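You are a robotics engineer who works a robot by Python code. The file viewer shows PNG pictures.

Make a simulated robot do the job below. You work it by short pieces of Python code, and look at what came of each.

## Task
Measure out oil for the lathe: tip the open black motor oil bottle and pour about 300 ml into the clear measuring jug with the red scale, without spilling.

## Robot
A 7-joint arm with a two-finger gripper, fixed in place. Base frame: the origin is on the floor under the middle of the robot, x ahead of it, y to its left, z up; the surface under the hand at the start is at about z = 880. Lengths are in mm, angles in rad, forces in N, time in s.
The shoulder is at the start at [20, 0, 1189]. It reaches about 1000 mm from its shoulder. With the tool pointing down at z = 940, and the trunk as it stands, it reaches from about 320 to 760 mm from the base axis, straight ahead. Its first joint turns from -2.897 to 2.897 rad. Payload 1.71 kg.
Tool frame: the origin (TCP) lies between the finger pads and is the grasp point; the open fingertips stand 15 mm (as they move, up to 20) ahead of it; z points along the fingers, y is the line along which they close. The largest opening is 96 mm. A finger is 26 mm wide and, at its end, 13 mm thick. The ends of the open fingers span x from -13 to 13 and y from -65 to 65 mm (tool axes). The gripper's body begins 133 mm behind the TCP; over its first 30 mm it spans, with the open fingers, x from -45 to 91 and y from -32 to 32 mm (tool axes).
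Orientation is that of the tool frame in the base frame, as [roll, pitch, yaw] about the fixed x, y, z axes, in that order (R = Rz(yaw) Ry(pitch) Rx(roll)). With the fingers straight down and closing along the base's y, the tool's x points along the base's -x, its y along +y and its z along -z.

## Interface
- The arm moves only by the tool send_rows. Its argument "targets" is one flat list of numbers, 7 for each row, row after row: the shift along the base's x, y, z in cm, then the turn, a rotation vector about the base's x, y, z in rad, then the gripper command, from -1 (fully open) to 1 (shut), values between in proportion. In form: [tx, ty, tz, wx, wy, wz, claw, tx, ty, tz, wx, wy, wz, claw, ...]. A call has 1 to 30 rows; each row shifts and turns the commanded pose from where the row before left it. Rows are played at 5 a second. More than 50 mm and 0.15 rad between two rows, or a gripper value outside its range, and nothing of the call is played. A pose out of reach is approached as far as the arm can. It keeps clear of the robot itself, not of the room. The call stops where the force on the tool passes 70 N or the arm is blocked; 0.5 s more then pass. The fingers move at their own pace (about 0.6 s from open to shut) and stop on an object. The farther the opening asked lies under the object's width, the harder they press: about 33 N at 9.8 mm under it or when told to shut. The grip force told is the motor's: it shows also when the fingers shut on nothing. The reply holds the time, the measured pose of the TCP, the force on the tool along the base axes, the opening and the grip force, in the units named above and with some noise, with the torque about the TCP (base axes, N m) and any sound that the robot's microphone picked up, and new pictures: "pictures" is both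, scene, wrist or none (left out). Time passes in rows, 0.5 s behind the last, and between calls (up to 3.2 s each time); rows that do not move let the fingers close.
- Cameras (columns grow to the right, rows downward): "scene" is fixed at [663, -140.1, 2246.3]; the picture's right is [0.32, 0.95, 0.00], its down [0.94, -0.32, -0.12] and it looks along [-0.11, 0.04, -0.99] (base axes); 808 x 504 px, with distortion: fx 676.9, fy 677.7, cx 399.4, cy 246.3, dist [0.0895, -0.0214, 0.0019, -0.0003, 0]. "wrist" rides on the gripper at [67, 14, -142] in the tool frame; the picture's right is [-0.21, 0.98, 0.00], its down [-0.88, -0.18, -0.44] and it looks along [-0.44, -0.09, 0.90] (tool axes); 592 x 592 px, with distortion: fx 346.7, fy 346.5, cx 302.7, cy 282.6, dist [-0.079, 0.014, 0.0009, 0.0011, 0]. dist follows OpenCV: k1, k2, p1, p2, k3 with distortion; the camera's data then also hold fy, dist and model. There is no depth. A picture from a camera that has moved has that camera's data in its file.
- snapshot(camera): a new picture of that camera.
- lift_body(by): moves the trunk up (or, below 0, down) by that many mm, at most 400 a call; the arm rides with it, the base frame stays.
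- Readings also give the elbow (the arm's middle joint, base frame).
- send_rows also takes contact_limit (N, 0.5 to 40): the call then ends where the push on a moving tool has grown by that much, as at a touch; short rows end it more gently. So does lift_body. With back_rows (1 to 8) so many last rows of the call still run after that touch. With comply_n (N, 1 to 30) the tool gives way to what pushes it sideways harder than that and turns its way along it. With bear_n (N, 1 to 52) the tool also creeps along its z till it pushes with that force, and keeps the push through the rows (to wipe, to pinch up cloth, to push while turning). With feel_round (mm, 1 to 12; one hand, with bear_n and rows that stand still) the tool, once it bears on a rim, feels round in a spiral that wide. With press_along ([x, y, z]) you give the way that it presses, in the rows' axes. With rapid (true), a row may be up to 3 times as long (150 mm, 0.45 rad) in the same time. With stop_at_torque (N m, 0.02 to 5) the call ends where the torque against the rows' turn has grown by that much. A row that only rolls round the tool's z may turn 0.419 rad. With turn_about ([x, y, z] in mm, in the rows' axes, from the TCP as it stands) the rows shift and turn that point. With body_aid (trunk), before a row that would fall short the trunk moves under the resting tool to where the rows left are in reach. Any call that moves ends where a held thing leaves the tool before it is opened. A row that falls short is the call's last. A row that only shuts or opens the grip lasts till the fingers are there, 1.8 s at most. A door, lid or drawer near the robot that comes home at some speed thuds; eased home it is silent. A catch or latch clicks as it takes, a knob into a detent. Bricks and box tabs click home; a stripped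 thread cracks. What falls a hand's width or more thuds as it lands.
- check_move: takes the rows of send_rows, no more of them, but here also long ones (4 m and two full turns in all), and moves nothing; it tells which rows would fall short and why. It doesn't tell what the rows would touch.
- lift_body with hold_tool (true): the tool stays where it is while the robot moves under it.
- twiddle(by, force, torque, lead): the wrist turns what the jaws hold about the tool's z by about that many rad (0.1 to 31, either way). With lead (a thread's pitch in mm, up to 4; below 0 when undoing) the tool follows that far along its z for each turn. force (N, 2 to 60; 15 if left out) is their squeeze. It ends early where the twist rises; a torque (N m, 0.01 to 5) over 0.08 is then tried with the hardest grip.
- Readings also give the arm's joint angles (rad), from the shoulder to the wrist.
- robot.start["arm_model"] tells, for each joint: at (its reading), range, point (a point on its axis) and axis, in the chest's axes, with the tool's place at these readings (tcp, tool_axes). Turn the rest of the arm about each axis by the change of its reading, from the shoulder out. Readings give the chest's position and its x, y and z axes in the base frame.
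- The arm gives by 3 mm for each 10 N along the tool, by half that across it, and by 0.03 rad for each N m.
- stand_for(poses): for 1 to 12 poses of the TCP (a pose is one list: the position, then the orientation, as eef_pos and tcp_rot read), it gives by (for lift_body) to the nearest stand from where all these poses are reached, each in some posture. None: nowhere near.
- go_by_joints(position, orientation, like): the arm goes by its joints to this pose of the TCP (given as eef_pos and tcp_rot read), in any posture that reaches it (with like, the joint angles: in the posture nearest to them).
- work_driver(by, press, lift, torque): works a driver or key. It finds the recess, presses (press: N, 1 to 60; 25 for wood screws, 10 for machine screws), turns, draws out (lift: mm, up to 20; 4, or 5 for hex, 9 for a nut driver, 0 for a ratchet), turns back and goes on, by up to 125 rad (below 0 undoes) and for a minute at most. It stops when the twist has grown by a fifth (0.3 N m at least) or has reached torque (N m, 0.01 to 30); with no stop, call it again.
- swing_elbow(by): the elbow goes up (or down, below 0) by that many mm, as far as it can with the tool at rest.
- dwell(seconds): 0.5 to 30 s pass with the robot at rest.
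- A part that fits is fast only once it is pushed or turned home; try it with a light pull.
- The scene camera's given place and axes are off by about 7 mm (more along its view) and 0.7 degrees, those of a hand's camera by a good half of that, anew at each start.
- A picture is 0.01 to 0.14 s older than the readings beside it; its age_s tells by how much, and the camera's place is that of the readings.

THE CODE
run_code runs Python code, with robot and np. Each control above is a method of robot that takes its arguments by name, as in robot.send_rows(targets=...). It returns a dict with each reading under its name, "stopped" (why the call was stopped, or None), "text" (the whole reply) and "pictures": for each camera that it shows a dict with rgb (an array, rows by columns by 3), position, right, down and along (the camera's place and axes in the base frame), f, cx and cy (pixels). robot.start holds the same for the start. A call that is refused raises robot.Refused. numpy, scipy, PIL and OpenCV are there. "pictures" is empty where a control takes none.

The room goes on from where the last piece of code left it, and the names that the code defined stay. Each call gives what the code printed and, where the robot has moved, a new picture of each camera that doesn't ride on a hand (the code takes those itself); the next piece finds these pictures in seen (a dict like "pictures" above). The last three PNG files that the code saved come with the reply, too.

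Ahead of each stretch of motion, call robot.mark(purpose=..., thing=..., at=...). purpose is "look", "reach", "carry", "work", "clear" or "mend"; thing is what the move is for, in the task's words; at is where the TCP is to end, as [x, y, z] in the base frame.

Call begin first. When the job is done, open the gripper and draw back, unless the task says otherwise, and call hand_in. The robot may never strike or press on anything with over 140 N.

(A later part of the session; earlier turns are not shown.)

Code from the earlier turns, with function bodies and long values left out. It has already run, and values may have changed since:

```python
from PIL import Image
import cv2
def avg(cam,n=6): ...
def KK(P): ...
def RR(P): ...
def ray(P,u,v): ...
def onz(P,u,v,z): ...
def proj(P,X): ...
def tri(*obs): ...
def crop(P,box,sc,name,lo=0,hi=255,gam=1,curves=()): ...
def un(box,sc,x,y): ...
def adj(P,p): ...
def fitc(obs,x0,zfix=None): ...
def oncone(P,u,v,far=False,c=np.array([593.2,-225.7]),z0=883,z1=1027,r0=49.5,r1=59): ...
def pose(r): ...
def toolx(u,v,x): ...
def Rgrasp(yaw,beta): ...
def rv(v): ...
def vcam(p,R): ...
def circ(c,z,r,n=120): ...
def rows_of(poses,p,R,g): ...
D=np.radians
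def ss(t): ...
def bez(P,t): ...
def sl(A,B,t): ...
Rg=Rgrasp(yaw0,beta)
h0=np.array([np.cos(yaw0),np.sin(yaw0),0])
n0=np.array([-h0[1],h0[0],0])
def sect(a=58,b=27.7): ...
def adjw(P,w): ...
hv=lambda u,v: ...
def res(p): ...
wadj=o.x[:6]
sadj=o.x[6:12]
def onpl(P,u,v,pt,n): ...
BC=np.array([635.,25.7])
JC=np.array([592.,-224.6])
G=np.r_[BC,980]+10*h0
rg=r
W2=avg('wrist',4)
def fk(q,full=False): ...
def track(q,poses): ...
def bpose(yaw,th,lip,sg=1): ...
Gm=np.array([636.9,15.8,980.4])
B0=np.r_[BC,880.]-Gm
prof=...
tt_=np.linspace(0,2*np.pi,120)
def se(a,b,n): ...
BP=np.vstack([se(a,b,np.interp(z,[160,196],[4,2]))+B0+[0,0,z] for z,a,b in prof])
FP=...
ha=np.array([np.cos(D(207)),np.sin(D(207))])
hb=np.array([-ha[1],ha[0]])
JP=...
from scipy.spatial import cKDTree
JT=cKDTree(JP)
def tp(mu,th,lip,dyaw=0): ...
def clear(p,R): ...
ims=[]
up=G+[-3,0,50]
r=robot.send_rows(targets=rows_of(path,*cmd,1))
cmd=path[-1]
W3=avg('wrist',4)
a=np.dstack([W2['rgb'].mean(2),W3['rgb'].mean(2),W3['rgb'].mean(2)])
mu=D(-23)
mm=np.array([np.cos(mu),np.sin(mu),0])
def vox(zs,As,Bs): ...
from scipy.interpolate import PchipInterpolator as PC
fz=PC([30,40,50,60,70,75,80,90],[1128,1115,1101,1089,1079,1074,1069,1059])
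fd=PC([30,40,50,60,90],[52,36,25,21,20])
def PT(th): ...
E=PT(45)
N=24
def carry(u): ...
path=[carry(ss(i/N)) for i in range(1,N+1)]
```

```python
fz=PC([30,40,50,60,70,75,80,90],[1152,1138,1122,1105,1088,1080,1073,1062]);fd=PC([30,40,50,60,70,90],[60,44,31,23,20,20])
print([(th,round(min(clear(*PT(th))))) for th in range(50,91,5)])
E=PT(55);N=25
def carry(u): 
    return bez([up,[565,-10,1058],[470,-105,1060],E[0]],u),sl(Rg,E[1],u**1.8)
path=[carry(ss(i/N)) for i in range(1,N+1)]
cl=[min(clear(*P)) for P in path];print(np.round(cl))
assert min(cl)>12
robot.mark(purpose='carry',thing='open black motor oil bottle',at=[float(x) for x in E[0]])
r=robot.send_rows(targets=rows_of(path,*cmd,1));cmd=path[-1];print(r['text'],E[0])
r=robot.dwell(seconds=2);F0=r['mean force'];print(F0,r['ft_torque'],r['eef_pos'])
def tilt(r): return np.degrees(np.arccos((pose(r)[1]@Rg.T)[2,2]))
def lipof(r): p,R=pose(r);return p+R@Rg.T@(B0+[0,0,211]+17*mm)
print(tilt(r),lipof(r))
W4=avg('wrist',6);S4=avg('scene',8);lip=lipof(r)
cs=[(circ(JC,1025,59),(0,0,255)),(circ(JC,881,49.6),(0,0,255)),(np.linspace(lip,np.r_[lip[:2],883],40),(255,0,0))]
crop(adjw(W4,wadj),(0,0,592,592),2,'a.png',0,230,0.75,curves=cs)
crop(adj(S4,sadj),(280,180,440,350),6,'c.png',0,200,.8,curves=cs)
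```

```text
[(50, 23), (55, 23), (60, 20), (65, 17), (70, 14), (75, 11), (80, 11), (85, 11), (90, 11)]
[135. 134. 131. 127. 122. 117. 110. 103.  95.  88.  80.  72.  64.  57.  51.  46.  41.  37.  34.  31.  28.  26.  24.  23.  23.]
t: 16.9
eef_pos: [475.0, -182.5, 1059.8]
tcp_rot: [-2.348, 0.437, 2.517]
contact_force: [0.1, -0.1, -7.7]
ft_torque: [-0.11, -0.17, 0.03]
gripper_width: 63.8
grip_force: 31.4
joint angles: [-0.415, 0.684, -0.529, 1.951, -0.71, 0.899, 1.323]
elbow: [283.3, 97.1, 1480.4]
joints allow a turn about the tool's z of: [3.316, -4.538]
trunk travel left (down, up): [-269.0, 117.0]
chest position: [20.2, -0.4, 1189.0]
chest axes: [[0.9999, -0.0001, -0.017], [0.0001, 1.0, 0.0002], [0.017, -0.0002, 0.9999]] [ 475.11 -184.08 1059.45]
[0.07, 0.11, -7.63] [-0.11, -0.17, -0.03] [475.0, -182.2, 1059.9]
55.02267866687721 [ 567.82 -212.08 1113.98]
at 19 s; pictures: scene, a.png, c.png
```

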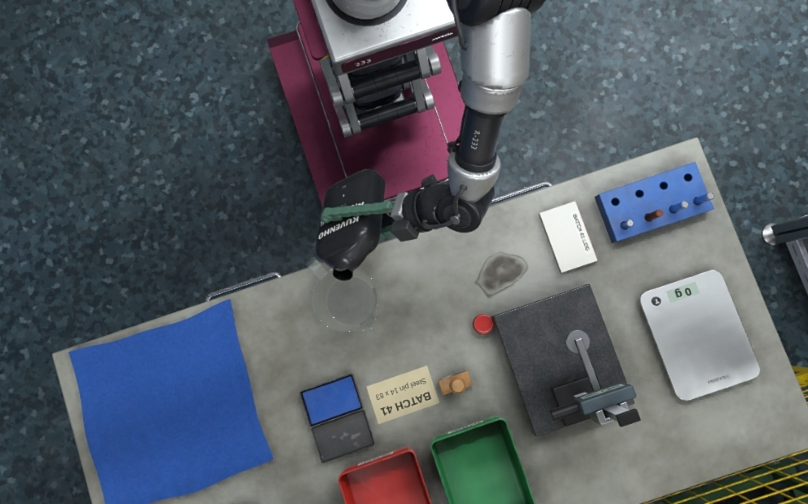

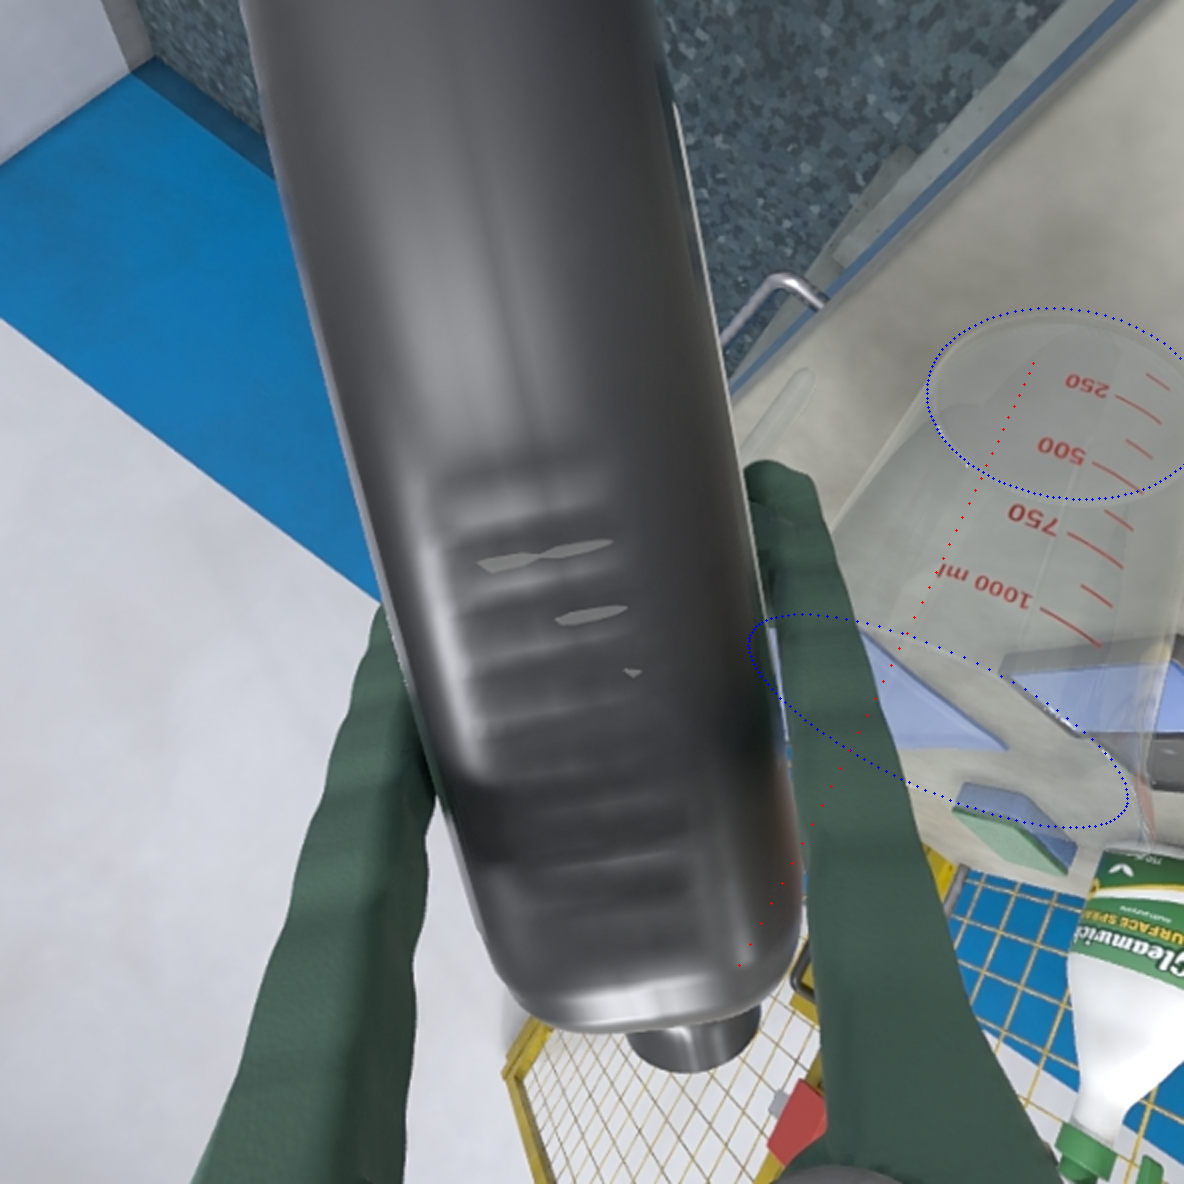

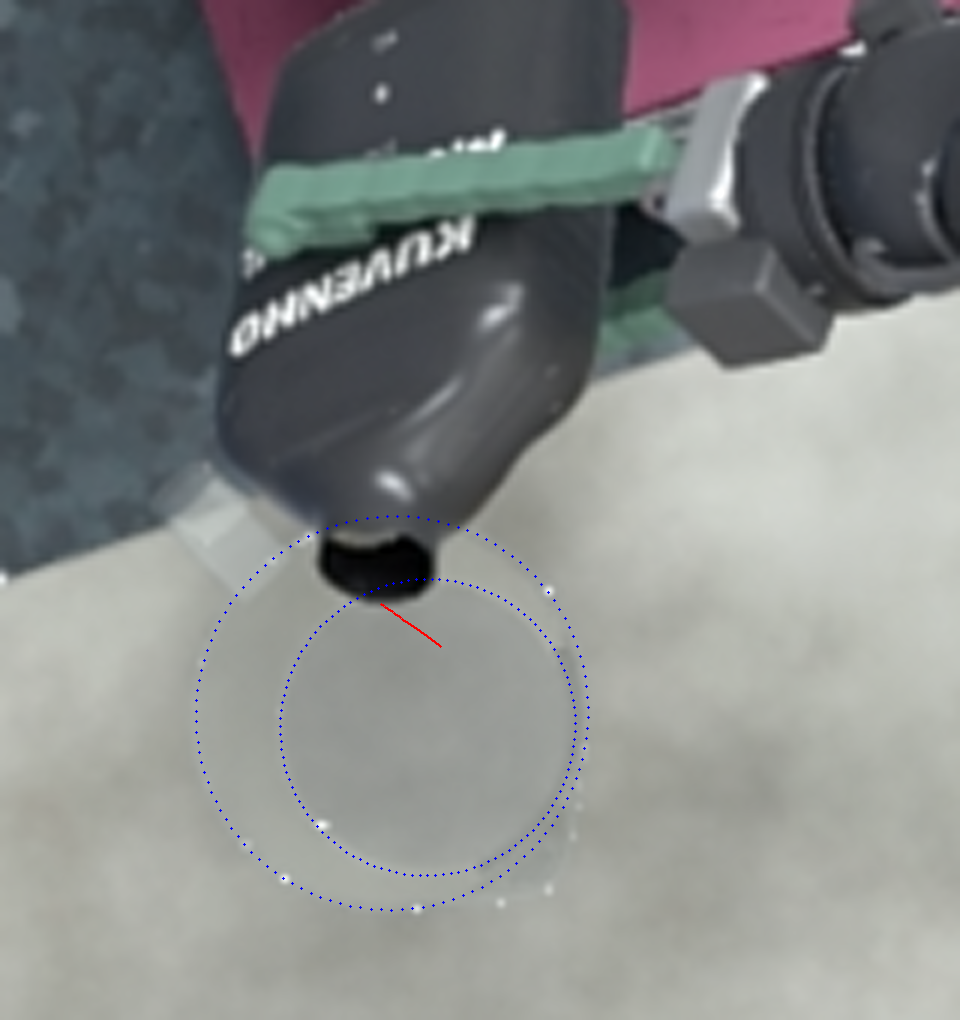

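```python
th=55.;log=[]
def tip(angles,hold=0):
    global cmd,th
    path=[PT(a) for a in angles];path+=[path[-1]]*hold
    r=robot.send_rows(targets=rows_of(path,*cmd,1),pictures='wrist');cmd=path[-1];th=float(angles[-1]);rep(r);return r
def rep(r):
    f=r.get('mean force',r['contact_force']);ml=(f[2]-F0[2])/9.81/0.875*1000
    log.append((r['t'],th,tilt(r),f[2],ml));print('t',r['t'],'cmd',round(th,1),'tilt',round(tilt(r),2),'F',f,'ml',round(ml),'tq',r['ft_torque'],'lip',lipof(r),'w',r['gripper_width'],r['stopped']);return ml
robot.mark(purpose='work',thing='pour oil into the clear measuring jug',at=[float(x) for x in PT(81)[0]])
prof_=PC([0,2,8,14,24,26],[55,56.2,65.5,70,74.2,74.5])
r=tip(prof_(np.arange(1,27)),4)
W5=r['pictures']['wrist'];crop(W5,(292,80,592,480),3,'a.png',0,230,0.8)
S5=robot.snapshot(camera='scene')['pictures']['scene'];crop(S5,(280,200,420,350),6,'c.png',0,200,.8)
```

```text
t 24.9 cmd 74.5 tilt 74.42 F [0.11, -0.07, -7.43] ml 23 tq [-0.05, -0.13, -0.02] lip [ 574.86 -217.32 1080.91] w 63.8 None
at 25 s; pictures: scene, a.png, c.png
```

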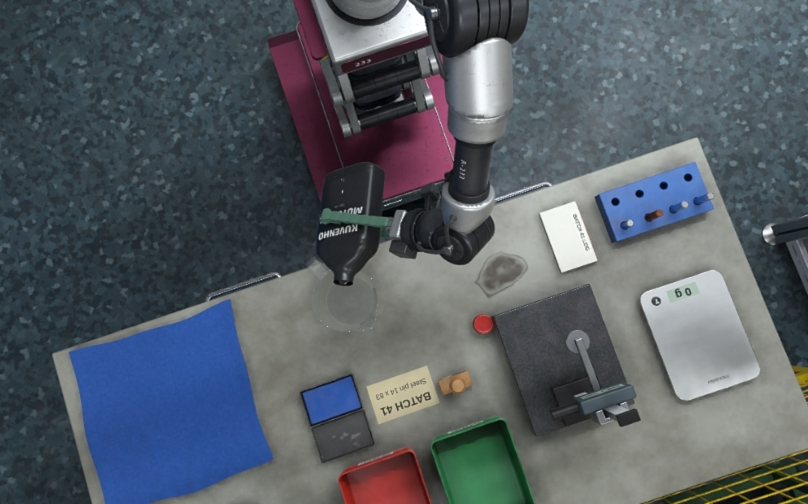

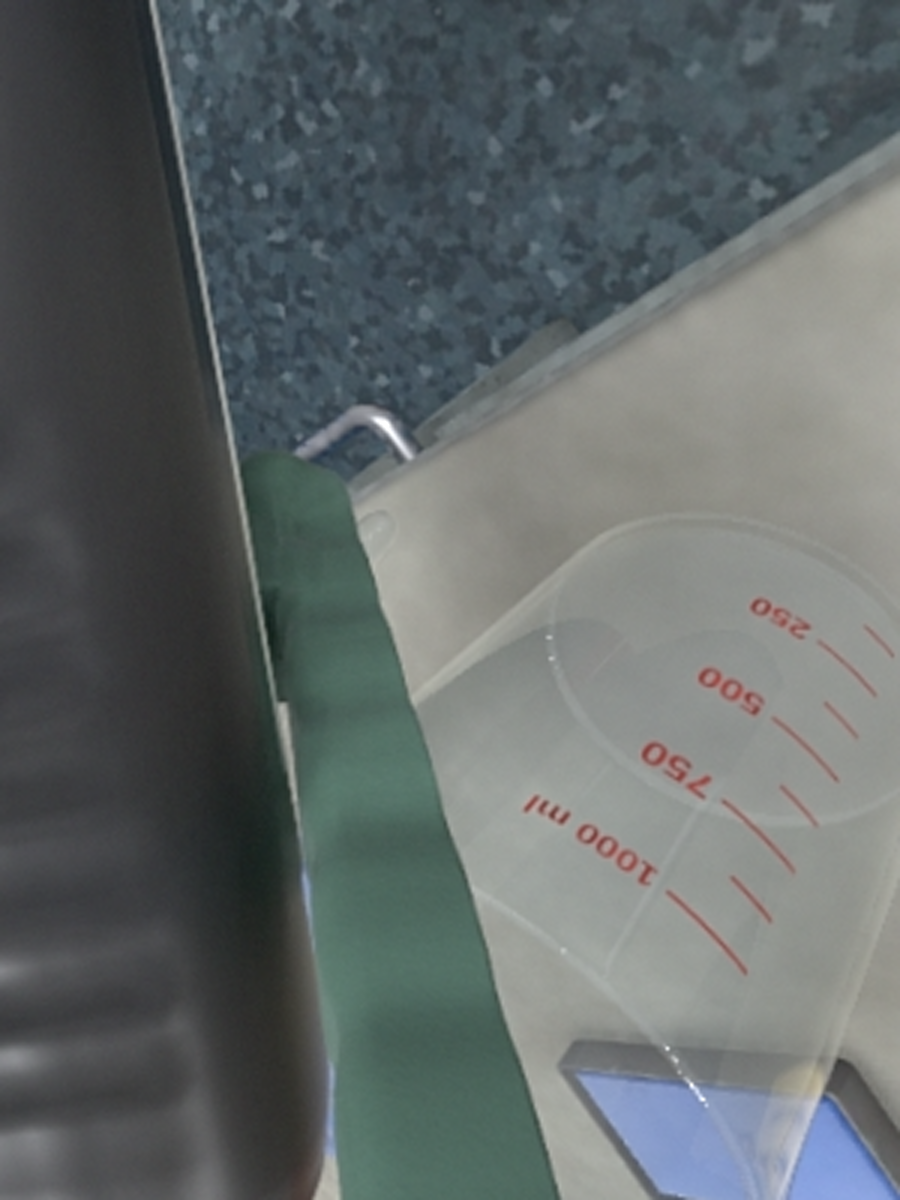

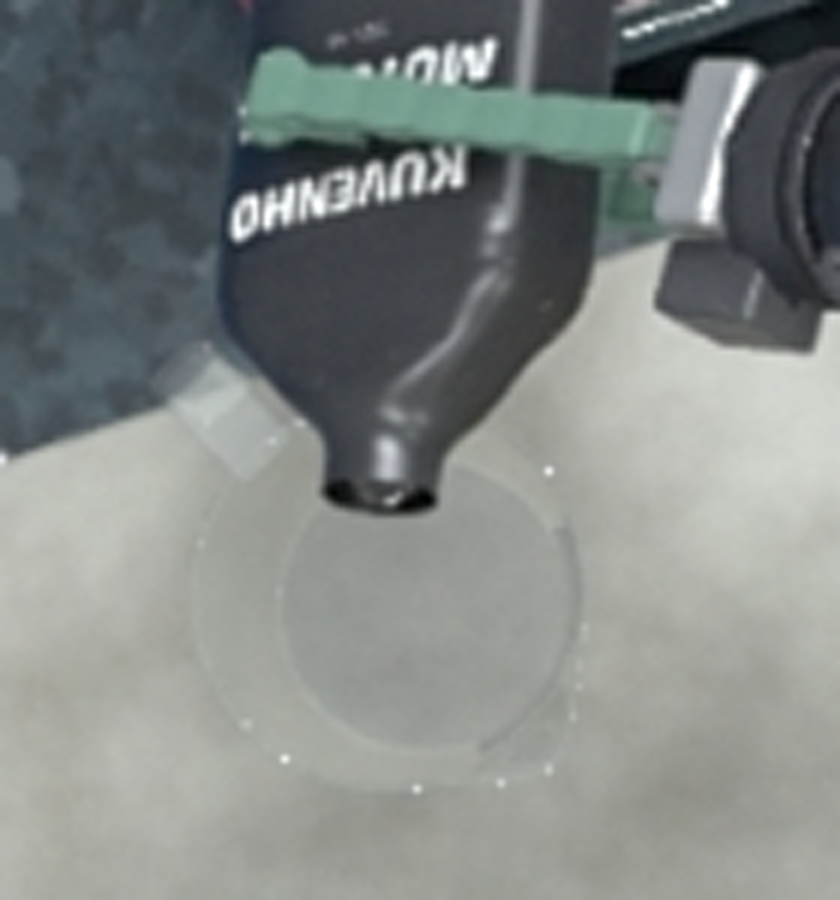

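```python
r=tip(np.linspace(74.5,79,19)[1:],5)
W5=r['pictures']['wrist'];crop(W5,(352,180,592,480),4,'a.png',0,230,0.8)
S5=robot.snapshot(camera='scene')['pictures']['scene'];crop(S5,(280,200,420,350),6,'c.png',0,200,.8)
```

```text
t 29.6 cmd 79.0 tilt 79.14 F [0.07, 0.16, -7.6] ml 3 tq [-0.05, -0.1, 0.02] lip [ 573.74 -216.64 1072.65] w 63.8 None
at 31 s; pictures: scene, a.png, c.png
```

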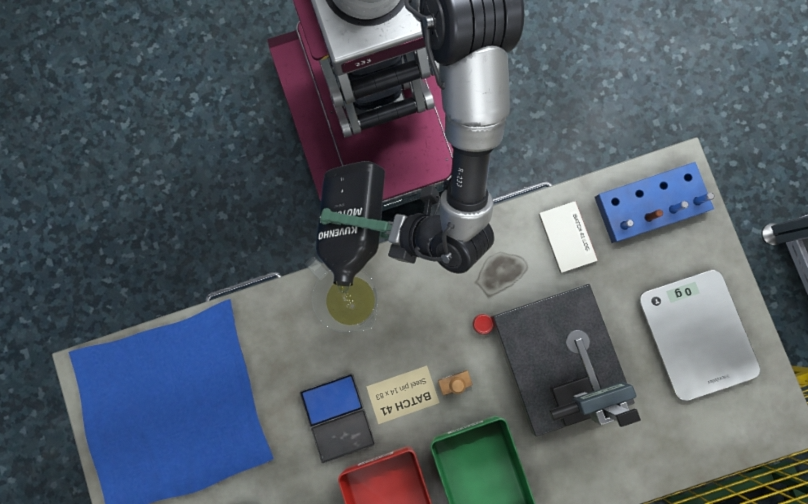

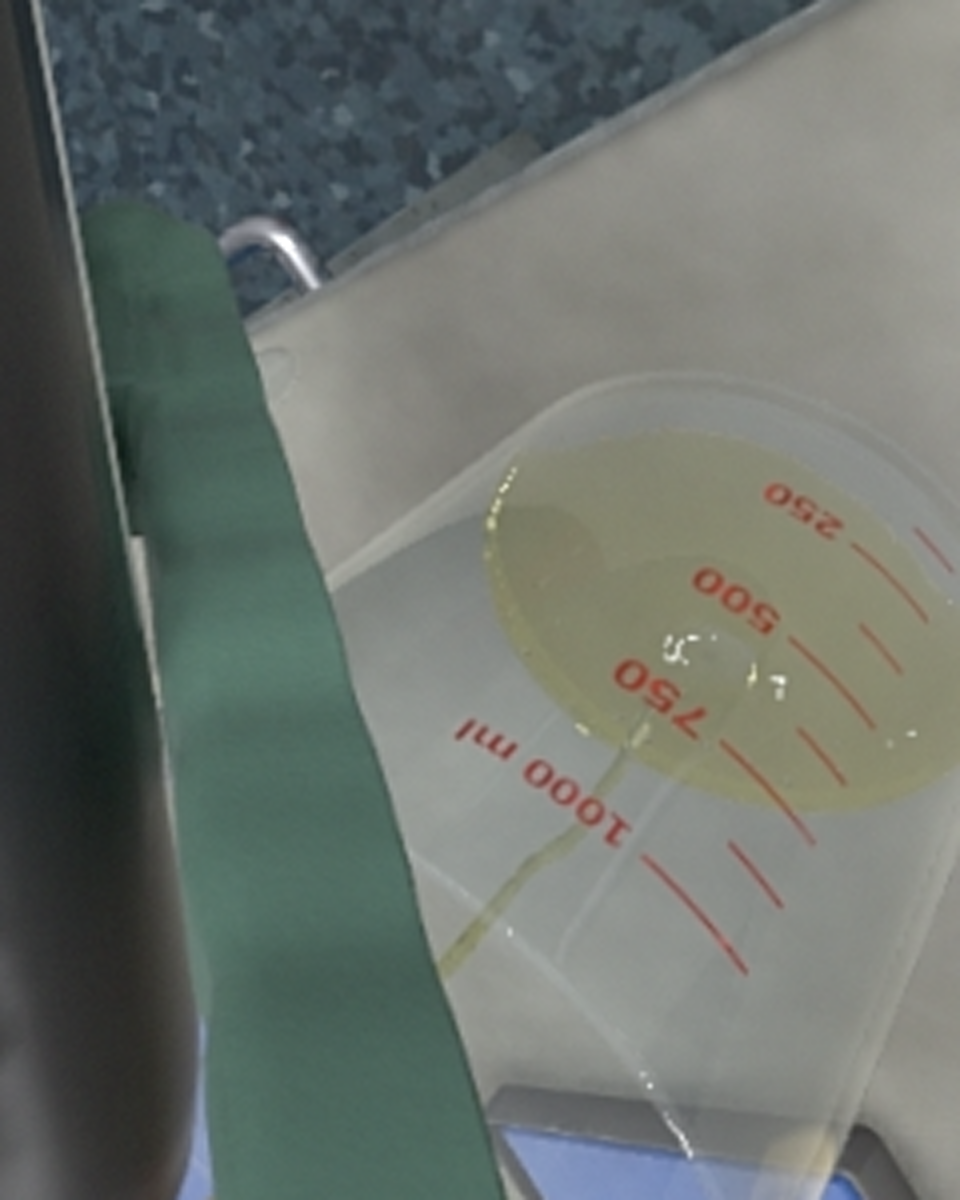

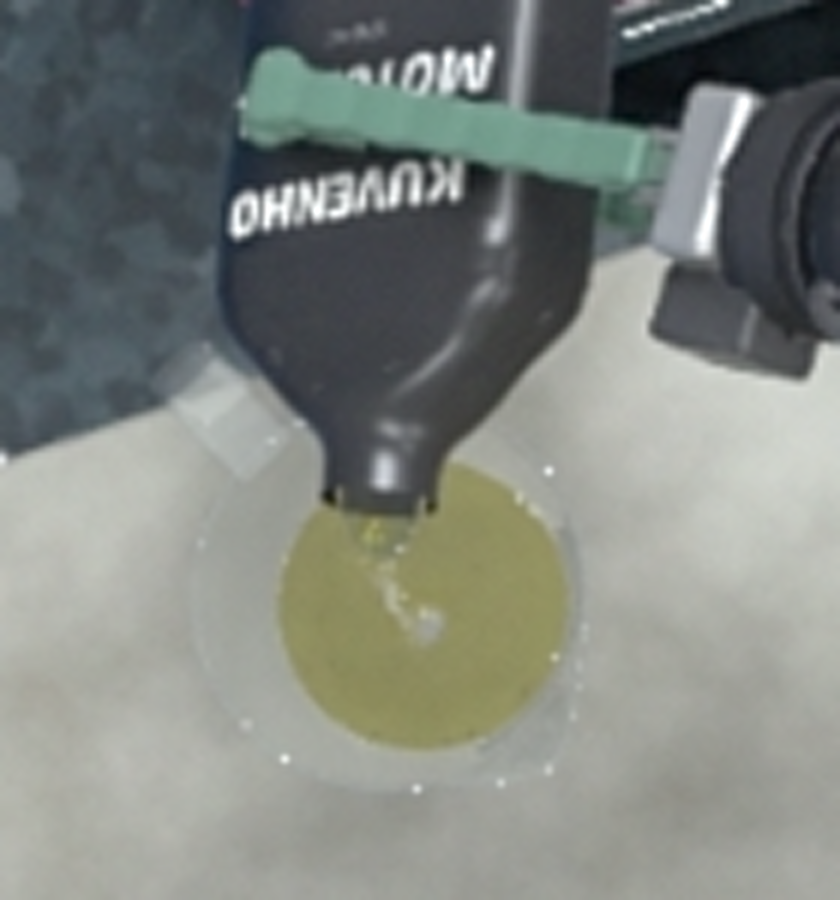

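```python
zm=np.array([882.5,899.3,915.6,930.9,946.3,960.4]);vm=np.arange(6)*125.
def level(P):
    P=adjw(P,wadj);a=P['rgb'].astype(np.float32);Y=cv2.GaussianBlur(a[...,1]-a[...,2],(0,0),.7);out=[]
    zs=np.arange(878,960,.25);rr=np.interp(zs,[880,1025],[48,57.5])
    for az in list(range(115,175,8))+list(range(295,355,8)):
        uv=proj(P,np.c_[JC[0]+rr*np.cos(D(az)),JC[1]+rr*np.sin(D(az)),zs]).astype(np.float32)
        y=cv2.remap(Y,uv[None,:,0],uv[None,:,1],cv2.INTER_LINEAR)[0];k=np.where(y>16)[0]
        out.append(np.nan if len(k)==0 else zs[k[0] if az<200 else k[-1]])
    zn,zf=np.nanmedian(out[:8]),np.nanmedian(out[8:])
    rr=rr+1.5;uv=proj(P,np.c_[JC[0]+rr*np.cos(D(102)),JC[1]+rr*np.sin(D(102)),zs]).astype(np.float32)
    red=cv2.remap(cv2.GaussianBlur(a[...,0]-a[...,1],(0,0),.7),uv[None,:,0],uv[None,:,1],cv2.INTER_LINEAR)[0]
    mk=[zs[np.argmax(red*(abs(zs-z)<7))] for z in zm[2:5]];dz=np.median(mk-zm[2:5])
    return np.array([np.interp(zn-dz,zm,vm),np.interp(zf-dz,zm,vm),zn,zf,*mk])
r=tip(np.linspace(79,82,13)[1:],5)
W6=r['pictures']['wrist'];crop(W6,(352,180,592,480),4,'a.png',0,230,0.8)
print(level(W5),level(W6))
```

```text
t 38.3 cmd 82.0 tilt 82.07 F [-0.07, -0.05, -6.81] ml 96 tq [-0.08, -0.1, 0.03] lip [ 573.94 -217.24 1071.16] w 63.8 None
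[192.48  58.41 906.75 889.   914.25 929.25 945.25] [ 35.71 103.61 887.5  896.62 915.75 931.75 946.5 ]
at 39 s; pictures: scene, a.png
```

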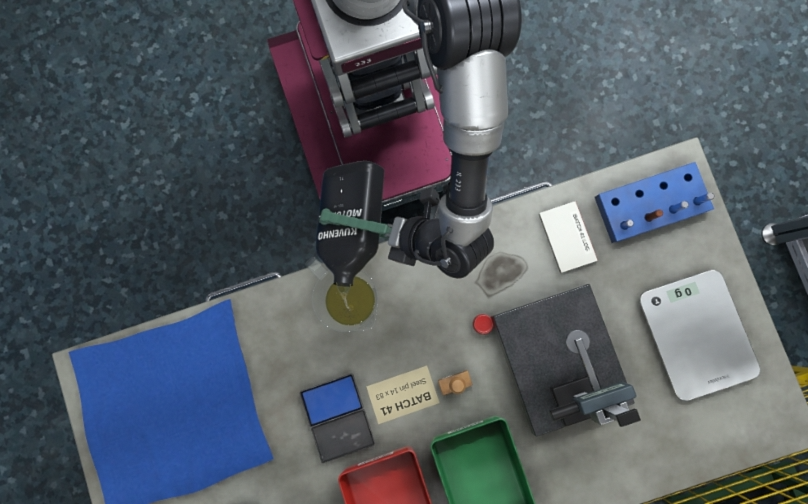

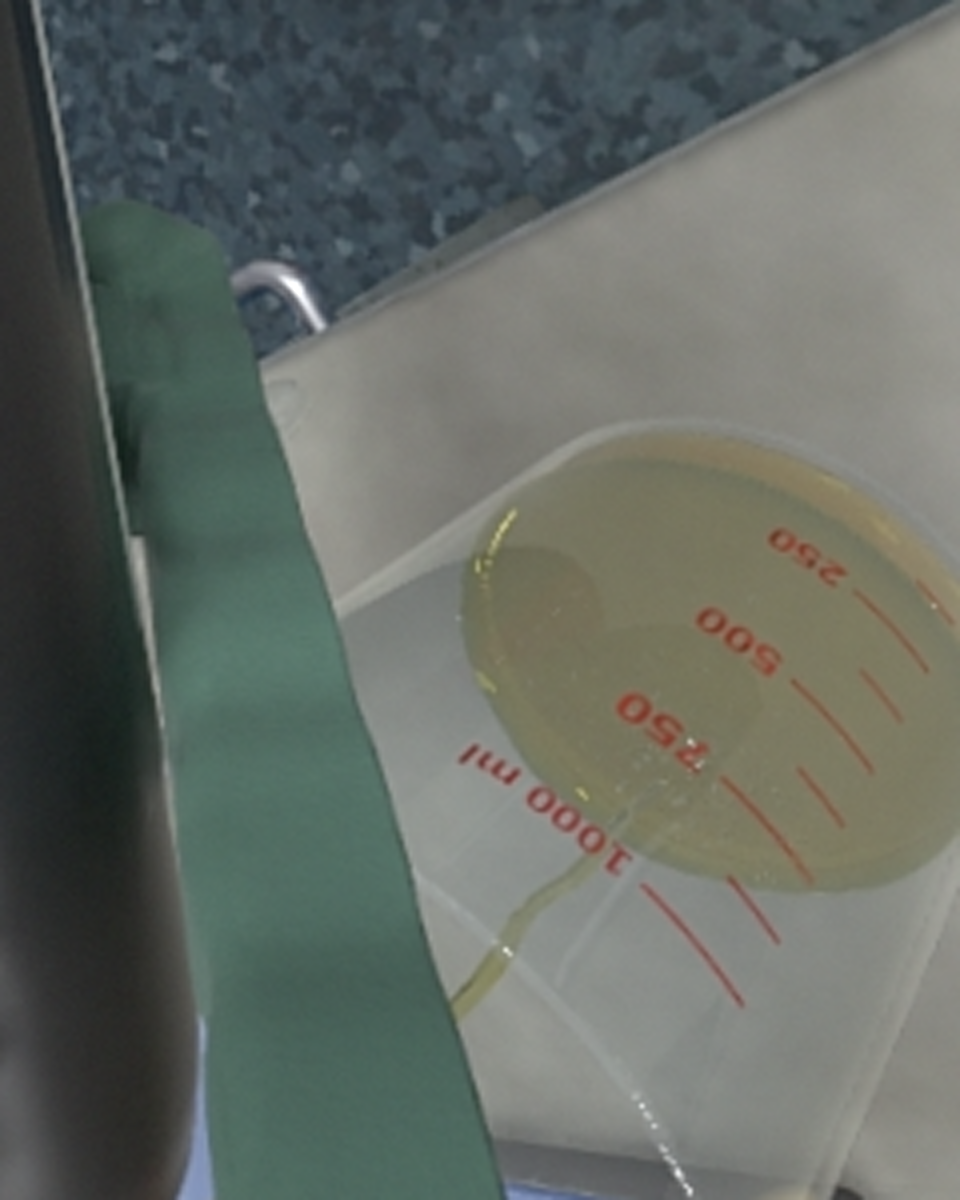

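```python
data=[]
r=tip(np.linspace(82,83.5,7)[1:],5);W7=r['pictures']['wrist'];L=level(W7);print(L);data.append((r['t'],log[-1][-1],L[1]))
for i in range(2):
    if L[1]>235: break
    r=robot.dwell(seconds=1.5);ml=rep(r);W7=robot.snapshot(camera='wrist')['pictures']['wrist'];L=level(W7);print(L);data.append((r['t'],ml,L[1]))
crop(W7,(352,180,592,480),4,'a.png',0,230,0.8)
```

```text
t 44.7 cmd 83.5 tilt 83.48 F [0.0, 0.2, -6.2] ml 167 tq [-0.05, -0.1, -0.01] lip [ 572.41 -216.35 1069.74] w 63.8 None
[ 58.04 168.14 890.   904.62 915.   931.25 946.  ]
t 46.8 cmd 83.5 tilt 83.48 F [0.02, -0.08, -6.0] ml 190 tq [-0.03, -0.1, 0.01] lip [ 572.41 -216.35 1069.74] w 63.8 None
[ 54.32 174.85 889.25 905.25 915.   936.   945.75]
t 49.1 cmd 83.5 tilt 83.48 F [-0.03, 0.02, -6.02] ml 188 tq [-0.03, -0.11, -0.04] lip [ 572.41 -216.35 1069.84] w 63.8 None
[ 56.18 208.4  889.75 909.88 915.   936.25 946.  ]
at 50 s; pictures: scene, a.png
```

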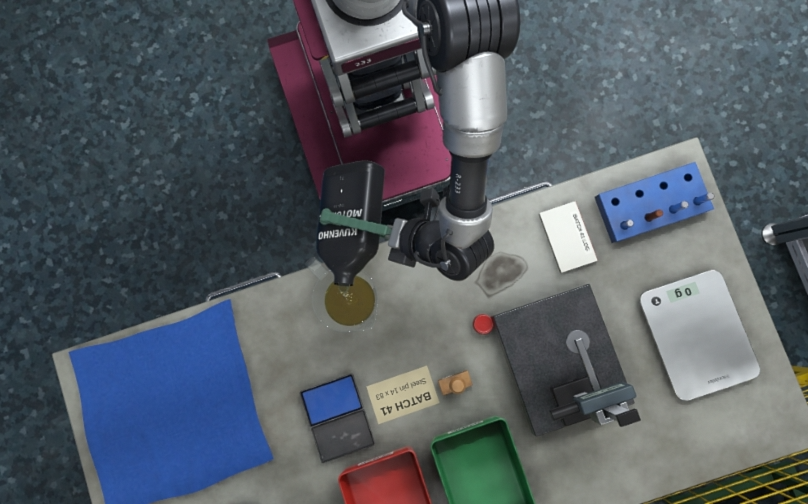

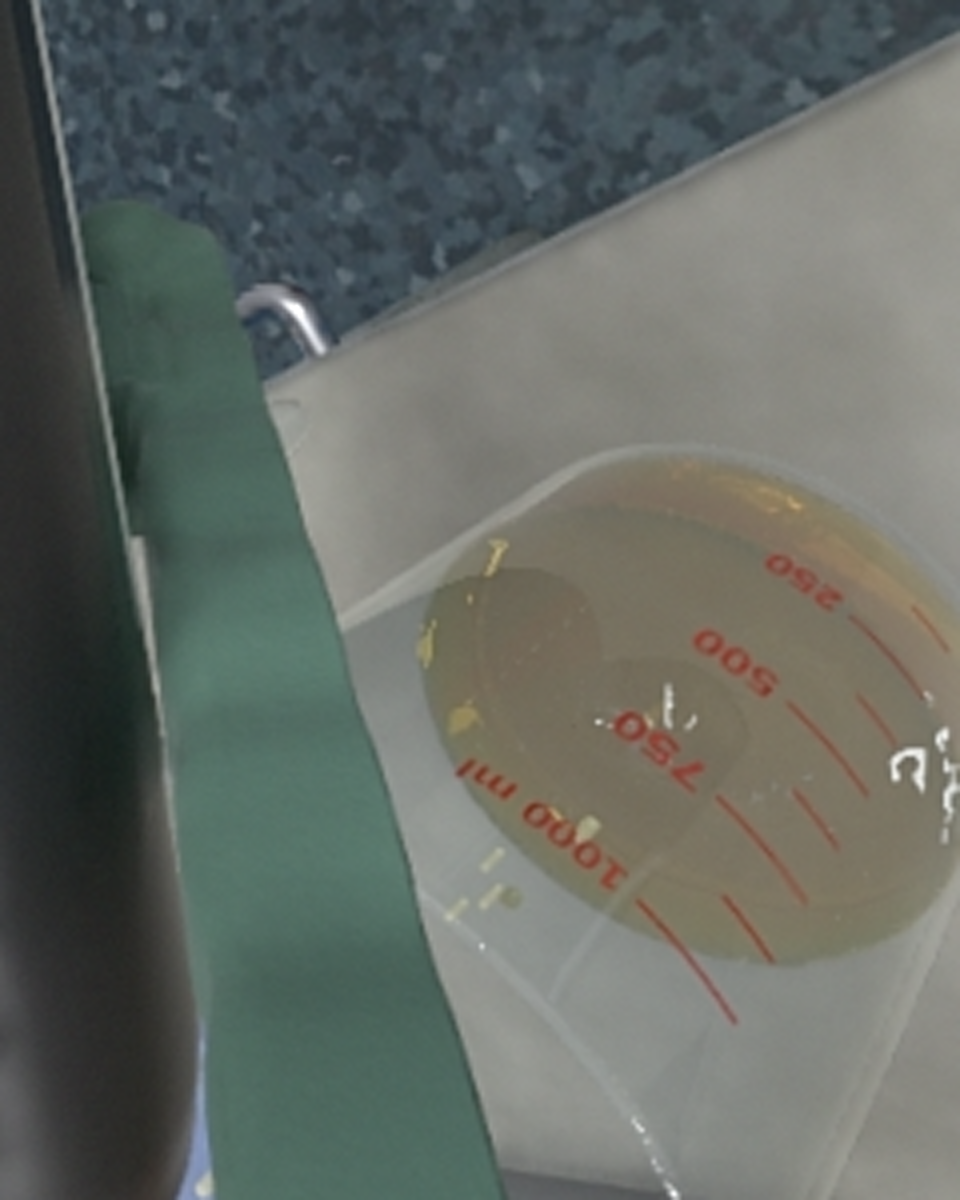

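```python
def vol(P):
    L=level(P);dz=((L[4]-zm[2])+(L[6]-zm[4]))/2
    if abs(dz)>2: dz=-.4
    return np.interp(L[3]-dz,zm,vm)
r=tip(np.linspace(83.5,86,7)[1:],2);V=[vol(r['pictures']['wrist'])];pics=[r['pictures']['wrist']]
for i in range(36):
    k=V[-6:];est=np.polyval(np.polyfit(range(len(k)),k,1),len(k)-1) if len(k)>3 else np.mean(k)+2*(len(k)-1)
    if est>=289: break
    if i in (12,24) and est<280: r=tip(np.linspace(th,th+.9,4)[1:]);P=r['pictures']['wrist']
    else:
        if i%2: rep(robot.dwell(seconds=0.5))
        P=robot.snapshot(camera='wrist')['pictures']['wrist']
    V.append(vol(P));pics.append(P)
r=tip(th+(66-th)*np.array([.07,.18,.32,.47,.62,.76,.88,.96,1]),0)
print(np.round(V))
rep(robot.dwell(seconds=3))
W8=avg('wrist',4);print(level(W8),vol(W8))
crop(pics[-1],(352,180,592,480),3,'b.png',0,230,0.8)
crop(W8,(392,260,592,470),5,'a.png',0,230,0.8)
S8=avg('scene',3);crop(S8,(270,190,430,360),6,'c.png',0,200,.8)
```

```text
t 55.4 cmd 86.0 tilt 86.18 F [-0.22, 0.03, -5.65] ml 231 tq [-0.05, -0.06, -0.02] lip [ 572.42 -217.5  1064.12] w 63.8 None
t 57.0 cmd 86.0 tilt 86.18 F [0.2, 0.01, -5.31] ml 270 tq [0.0, -0.07, -0.01] lip [ 572.52 -217.4  1064.32] w 63.8 None
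t 58.9 cmd 86.0 tilt 86.18 F [0.09, -0.2, -5.64] ml 232 tq [0.01, -0.08, 0.05] lip [ 572.62 -217.4  1064.32] w 63.8 None
t 60.8 cmd 86.0 tilt 86.18 F [0.12, -0.35, -5.16] ml 288 tq [0.03, -0.04, -0.02] lip [ 572.52 -217.4  1064.32] w 63.8 None
t 62.7 cmd 86.0 tilt 86.18 F [0.03, -0.2, -4.92] ml 316 tq [-0.01, -0.06, -0.02] lip [ 572.62 -217.4  1064.42] w 63.8 None
t 64.6 cmd 86.0 tilt 86.18 F [-0.21, -0.12, -4.96] ml 311 tq [-0.04, -0.11, 0.01] lip [ 572.62 -217.4  1064.42] w 63.8 None
t 66.4 cmd 86.0 tilt 86.18 F [0.35, 0.24, -5.16] ml 288 tq [-0.03, -0.05, 0.01] lip [ 572.62 -217.4  1064.42] w 63.8 None
t 68.3 cmd 86.0 tilt 86.18 F [0.32, -0.03, -4.66] ml 346 tq [-0.03, -0.1, -0.01] lip [ 572.62 -217.4  1064.42] w 63.8 None
t 70.2 cmd 86.0 tilt 86.18 F [-0.04, 0.17, -4.88] ml 320 tq [-0.01, -0.06, 0.0] lip [ 572.62 -217.3  1064.42] w 63.8 None
t 73.7 cmd 66.0 tilt 66.03 F [-0.8, 0.4, -6.1] ml 178 tq [-0.06, -0.15, 0.01] lip [ 574.41 -215.81 1095.06] w 63.8 None
[212. 226. 253. 239. 254. 267. 271. 275. 279. 274. 269. 288. 287. 283. 283. 279. 286. 298.]
t 76.7 cmd 66.0 tilt 66.04 F [-0.04, 0.09, -5.02] ml 304 tq [-0.06, -0.14, 0.01] lip [ 574.28 -215.81 1095.03] w 63.8 None
[102.12 177.15 895.38 905.25 914.75 924.   945.75] 175.9969325153379
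at 77 s; pictures: scene, b.png, a.png, c.png
```

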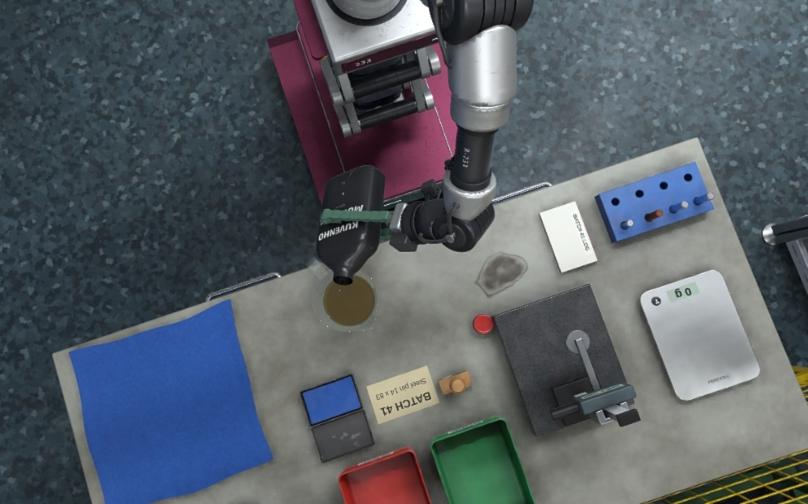

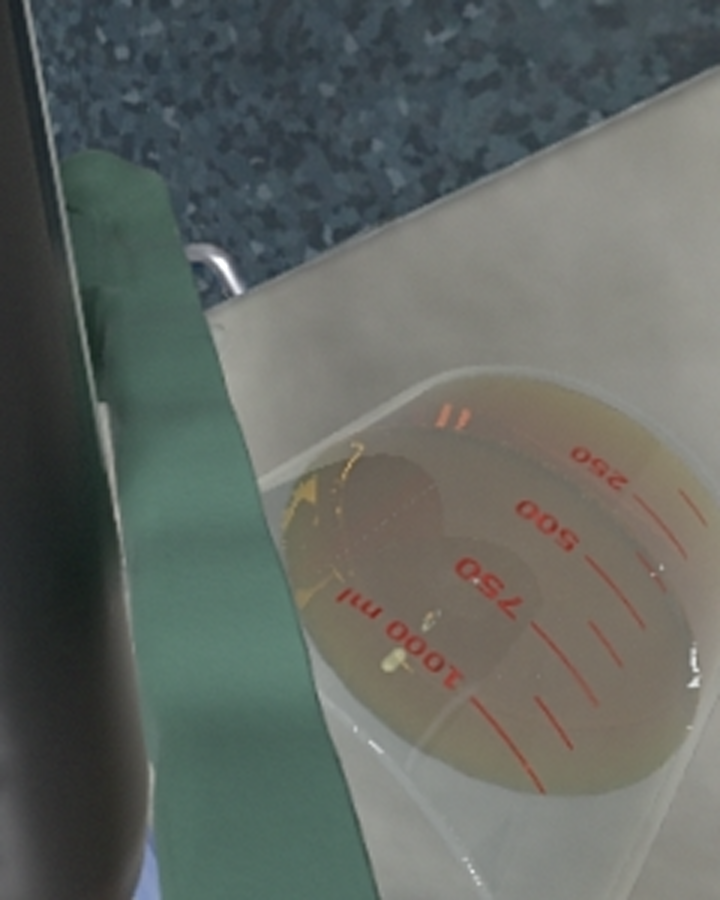

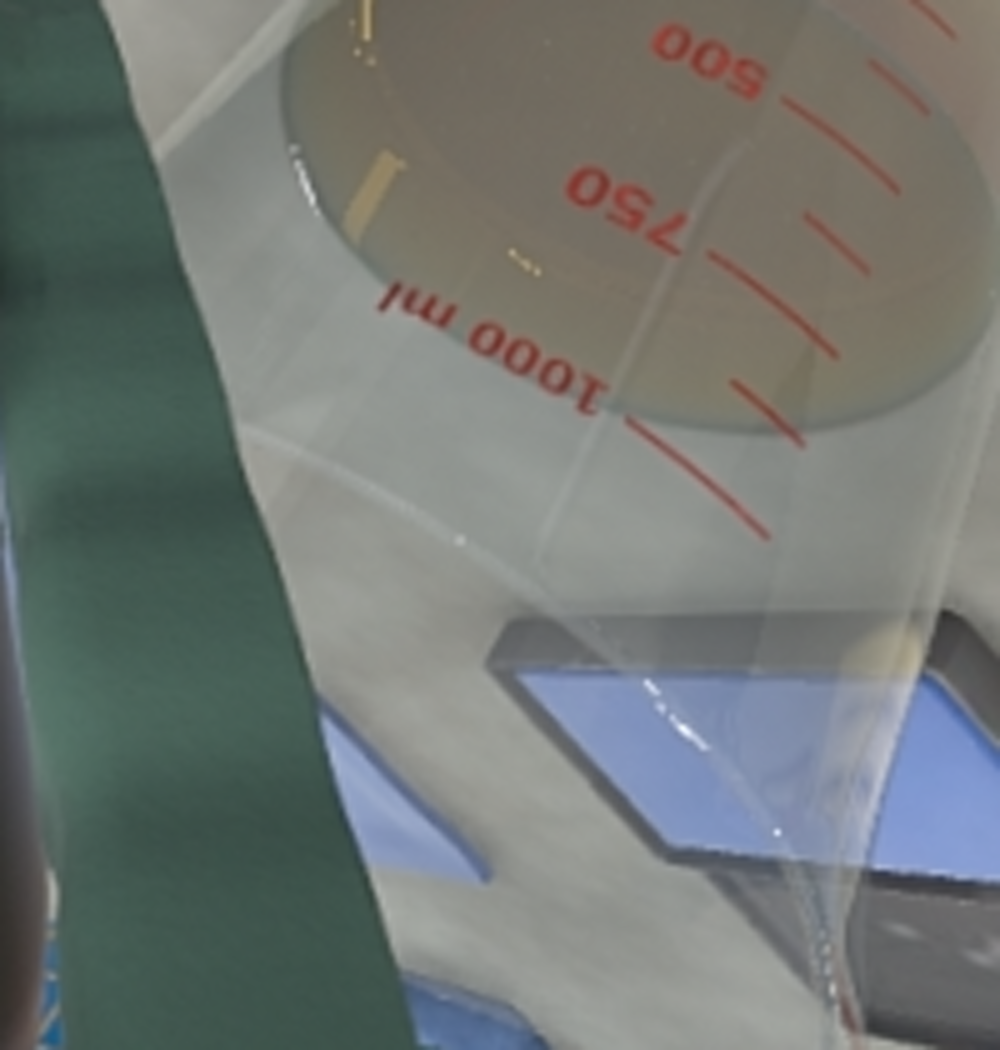

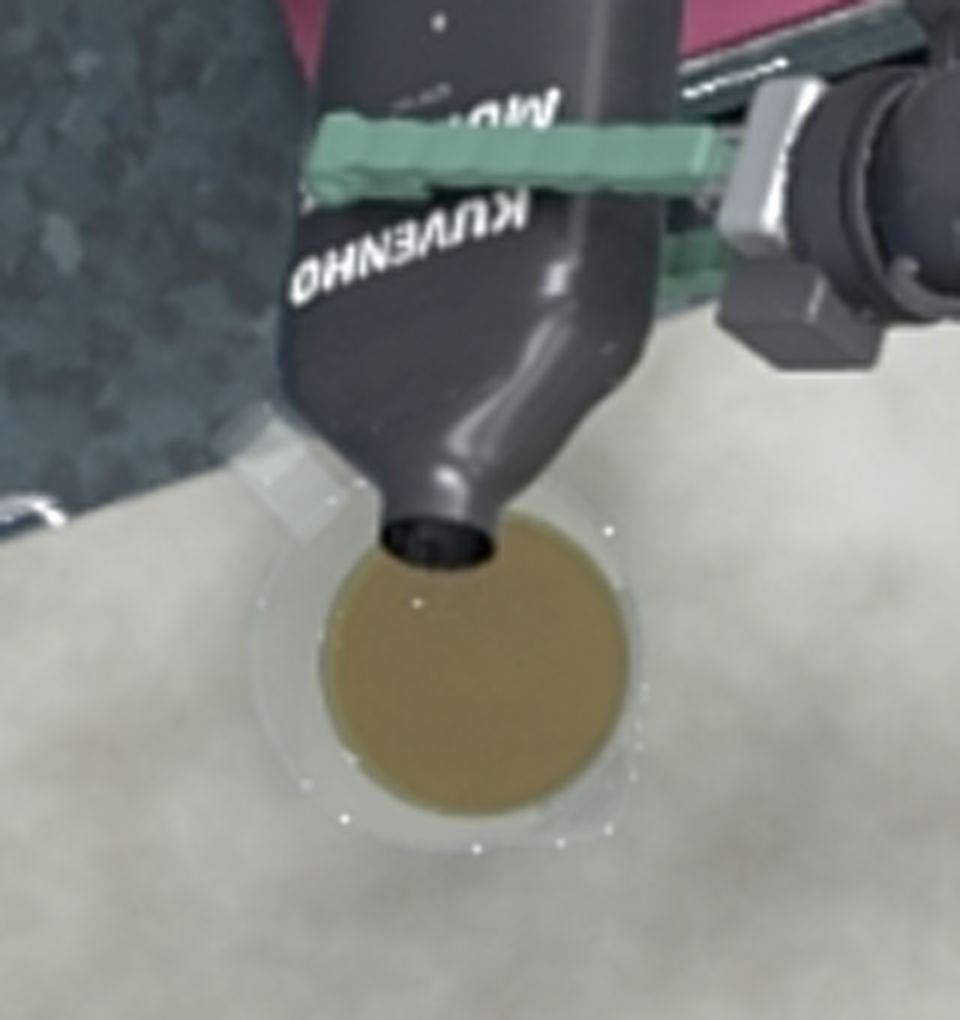

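```python
W8=avg('wrist',6);Wv=adjw(W8,wadj)
bx=(432,180,592,360)
crop(Wv,bx,7,'a.png',70,170,1)
ri=lambda z:np.interp(z,[880,1025],[48,57.5])
crop(Wv,bx,7,'b.png',70,170,1,curves=[(circ(JC,z-.6,ri(z),150),c) for z,c in [(915.6,(0,0,255)),(921.8,(0,255,0)),(930.9,(255,255,255))]])
ed=[(Wv,un((392,260),5,*p)) for p in [(280,90),(300,185),(380,280),(500,365),(650,420),(770,436),(880,415),(965,355),(1000,240),(940,110),(830,20),(305,25)]]
print(fitc(ed,[592,-224,922,51],922))
for z in np.arange(916,931,2): print(z,np.round(np.std([np.linalg.norm(onz(P,*uv,z)[:2]-JC) for P,uv in ed]),2))
```

```text
(array([ 596.8, -226.5,  920.1,   50.8]), array([ 0.4,  1.2, -0.4, -0.5, -0.5,  0.4,  0.1, -0.1,  0.3,  0.4, -0.5, -0.8]))
916 6.78
918 5.49
920 4.25
922 3.13
924 2.32
926 2.24
928 2.94
930 4.04
at 77 s; pictures: a.png, b.png
```

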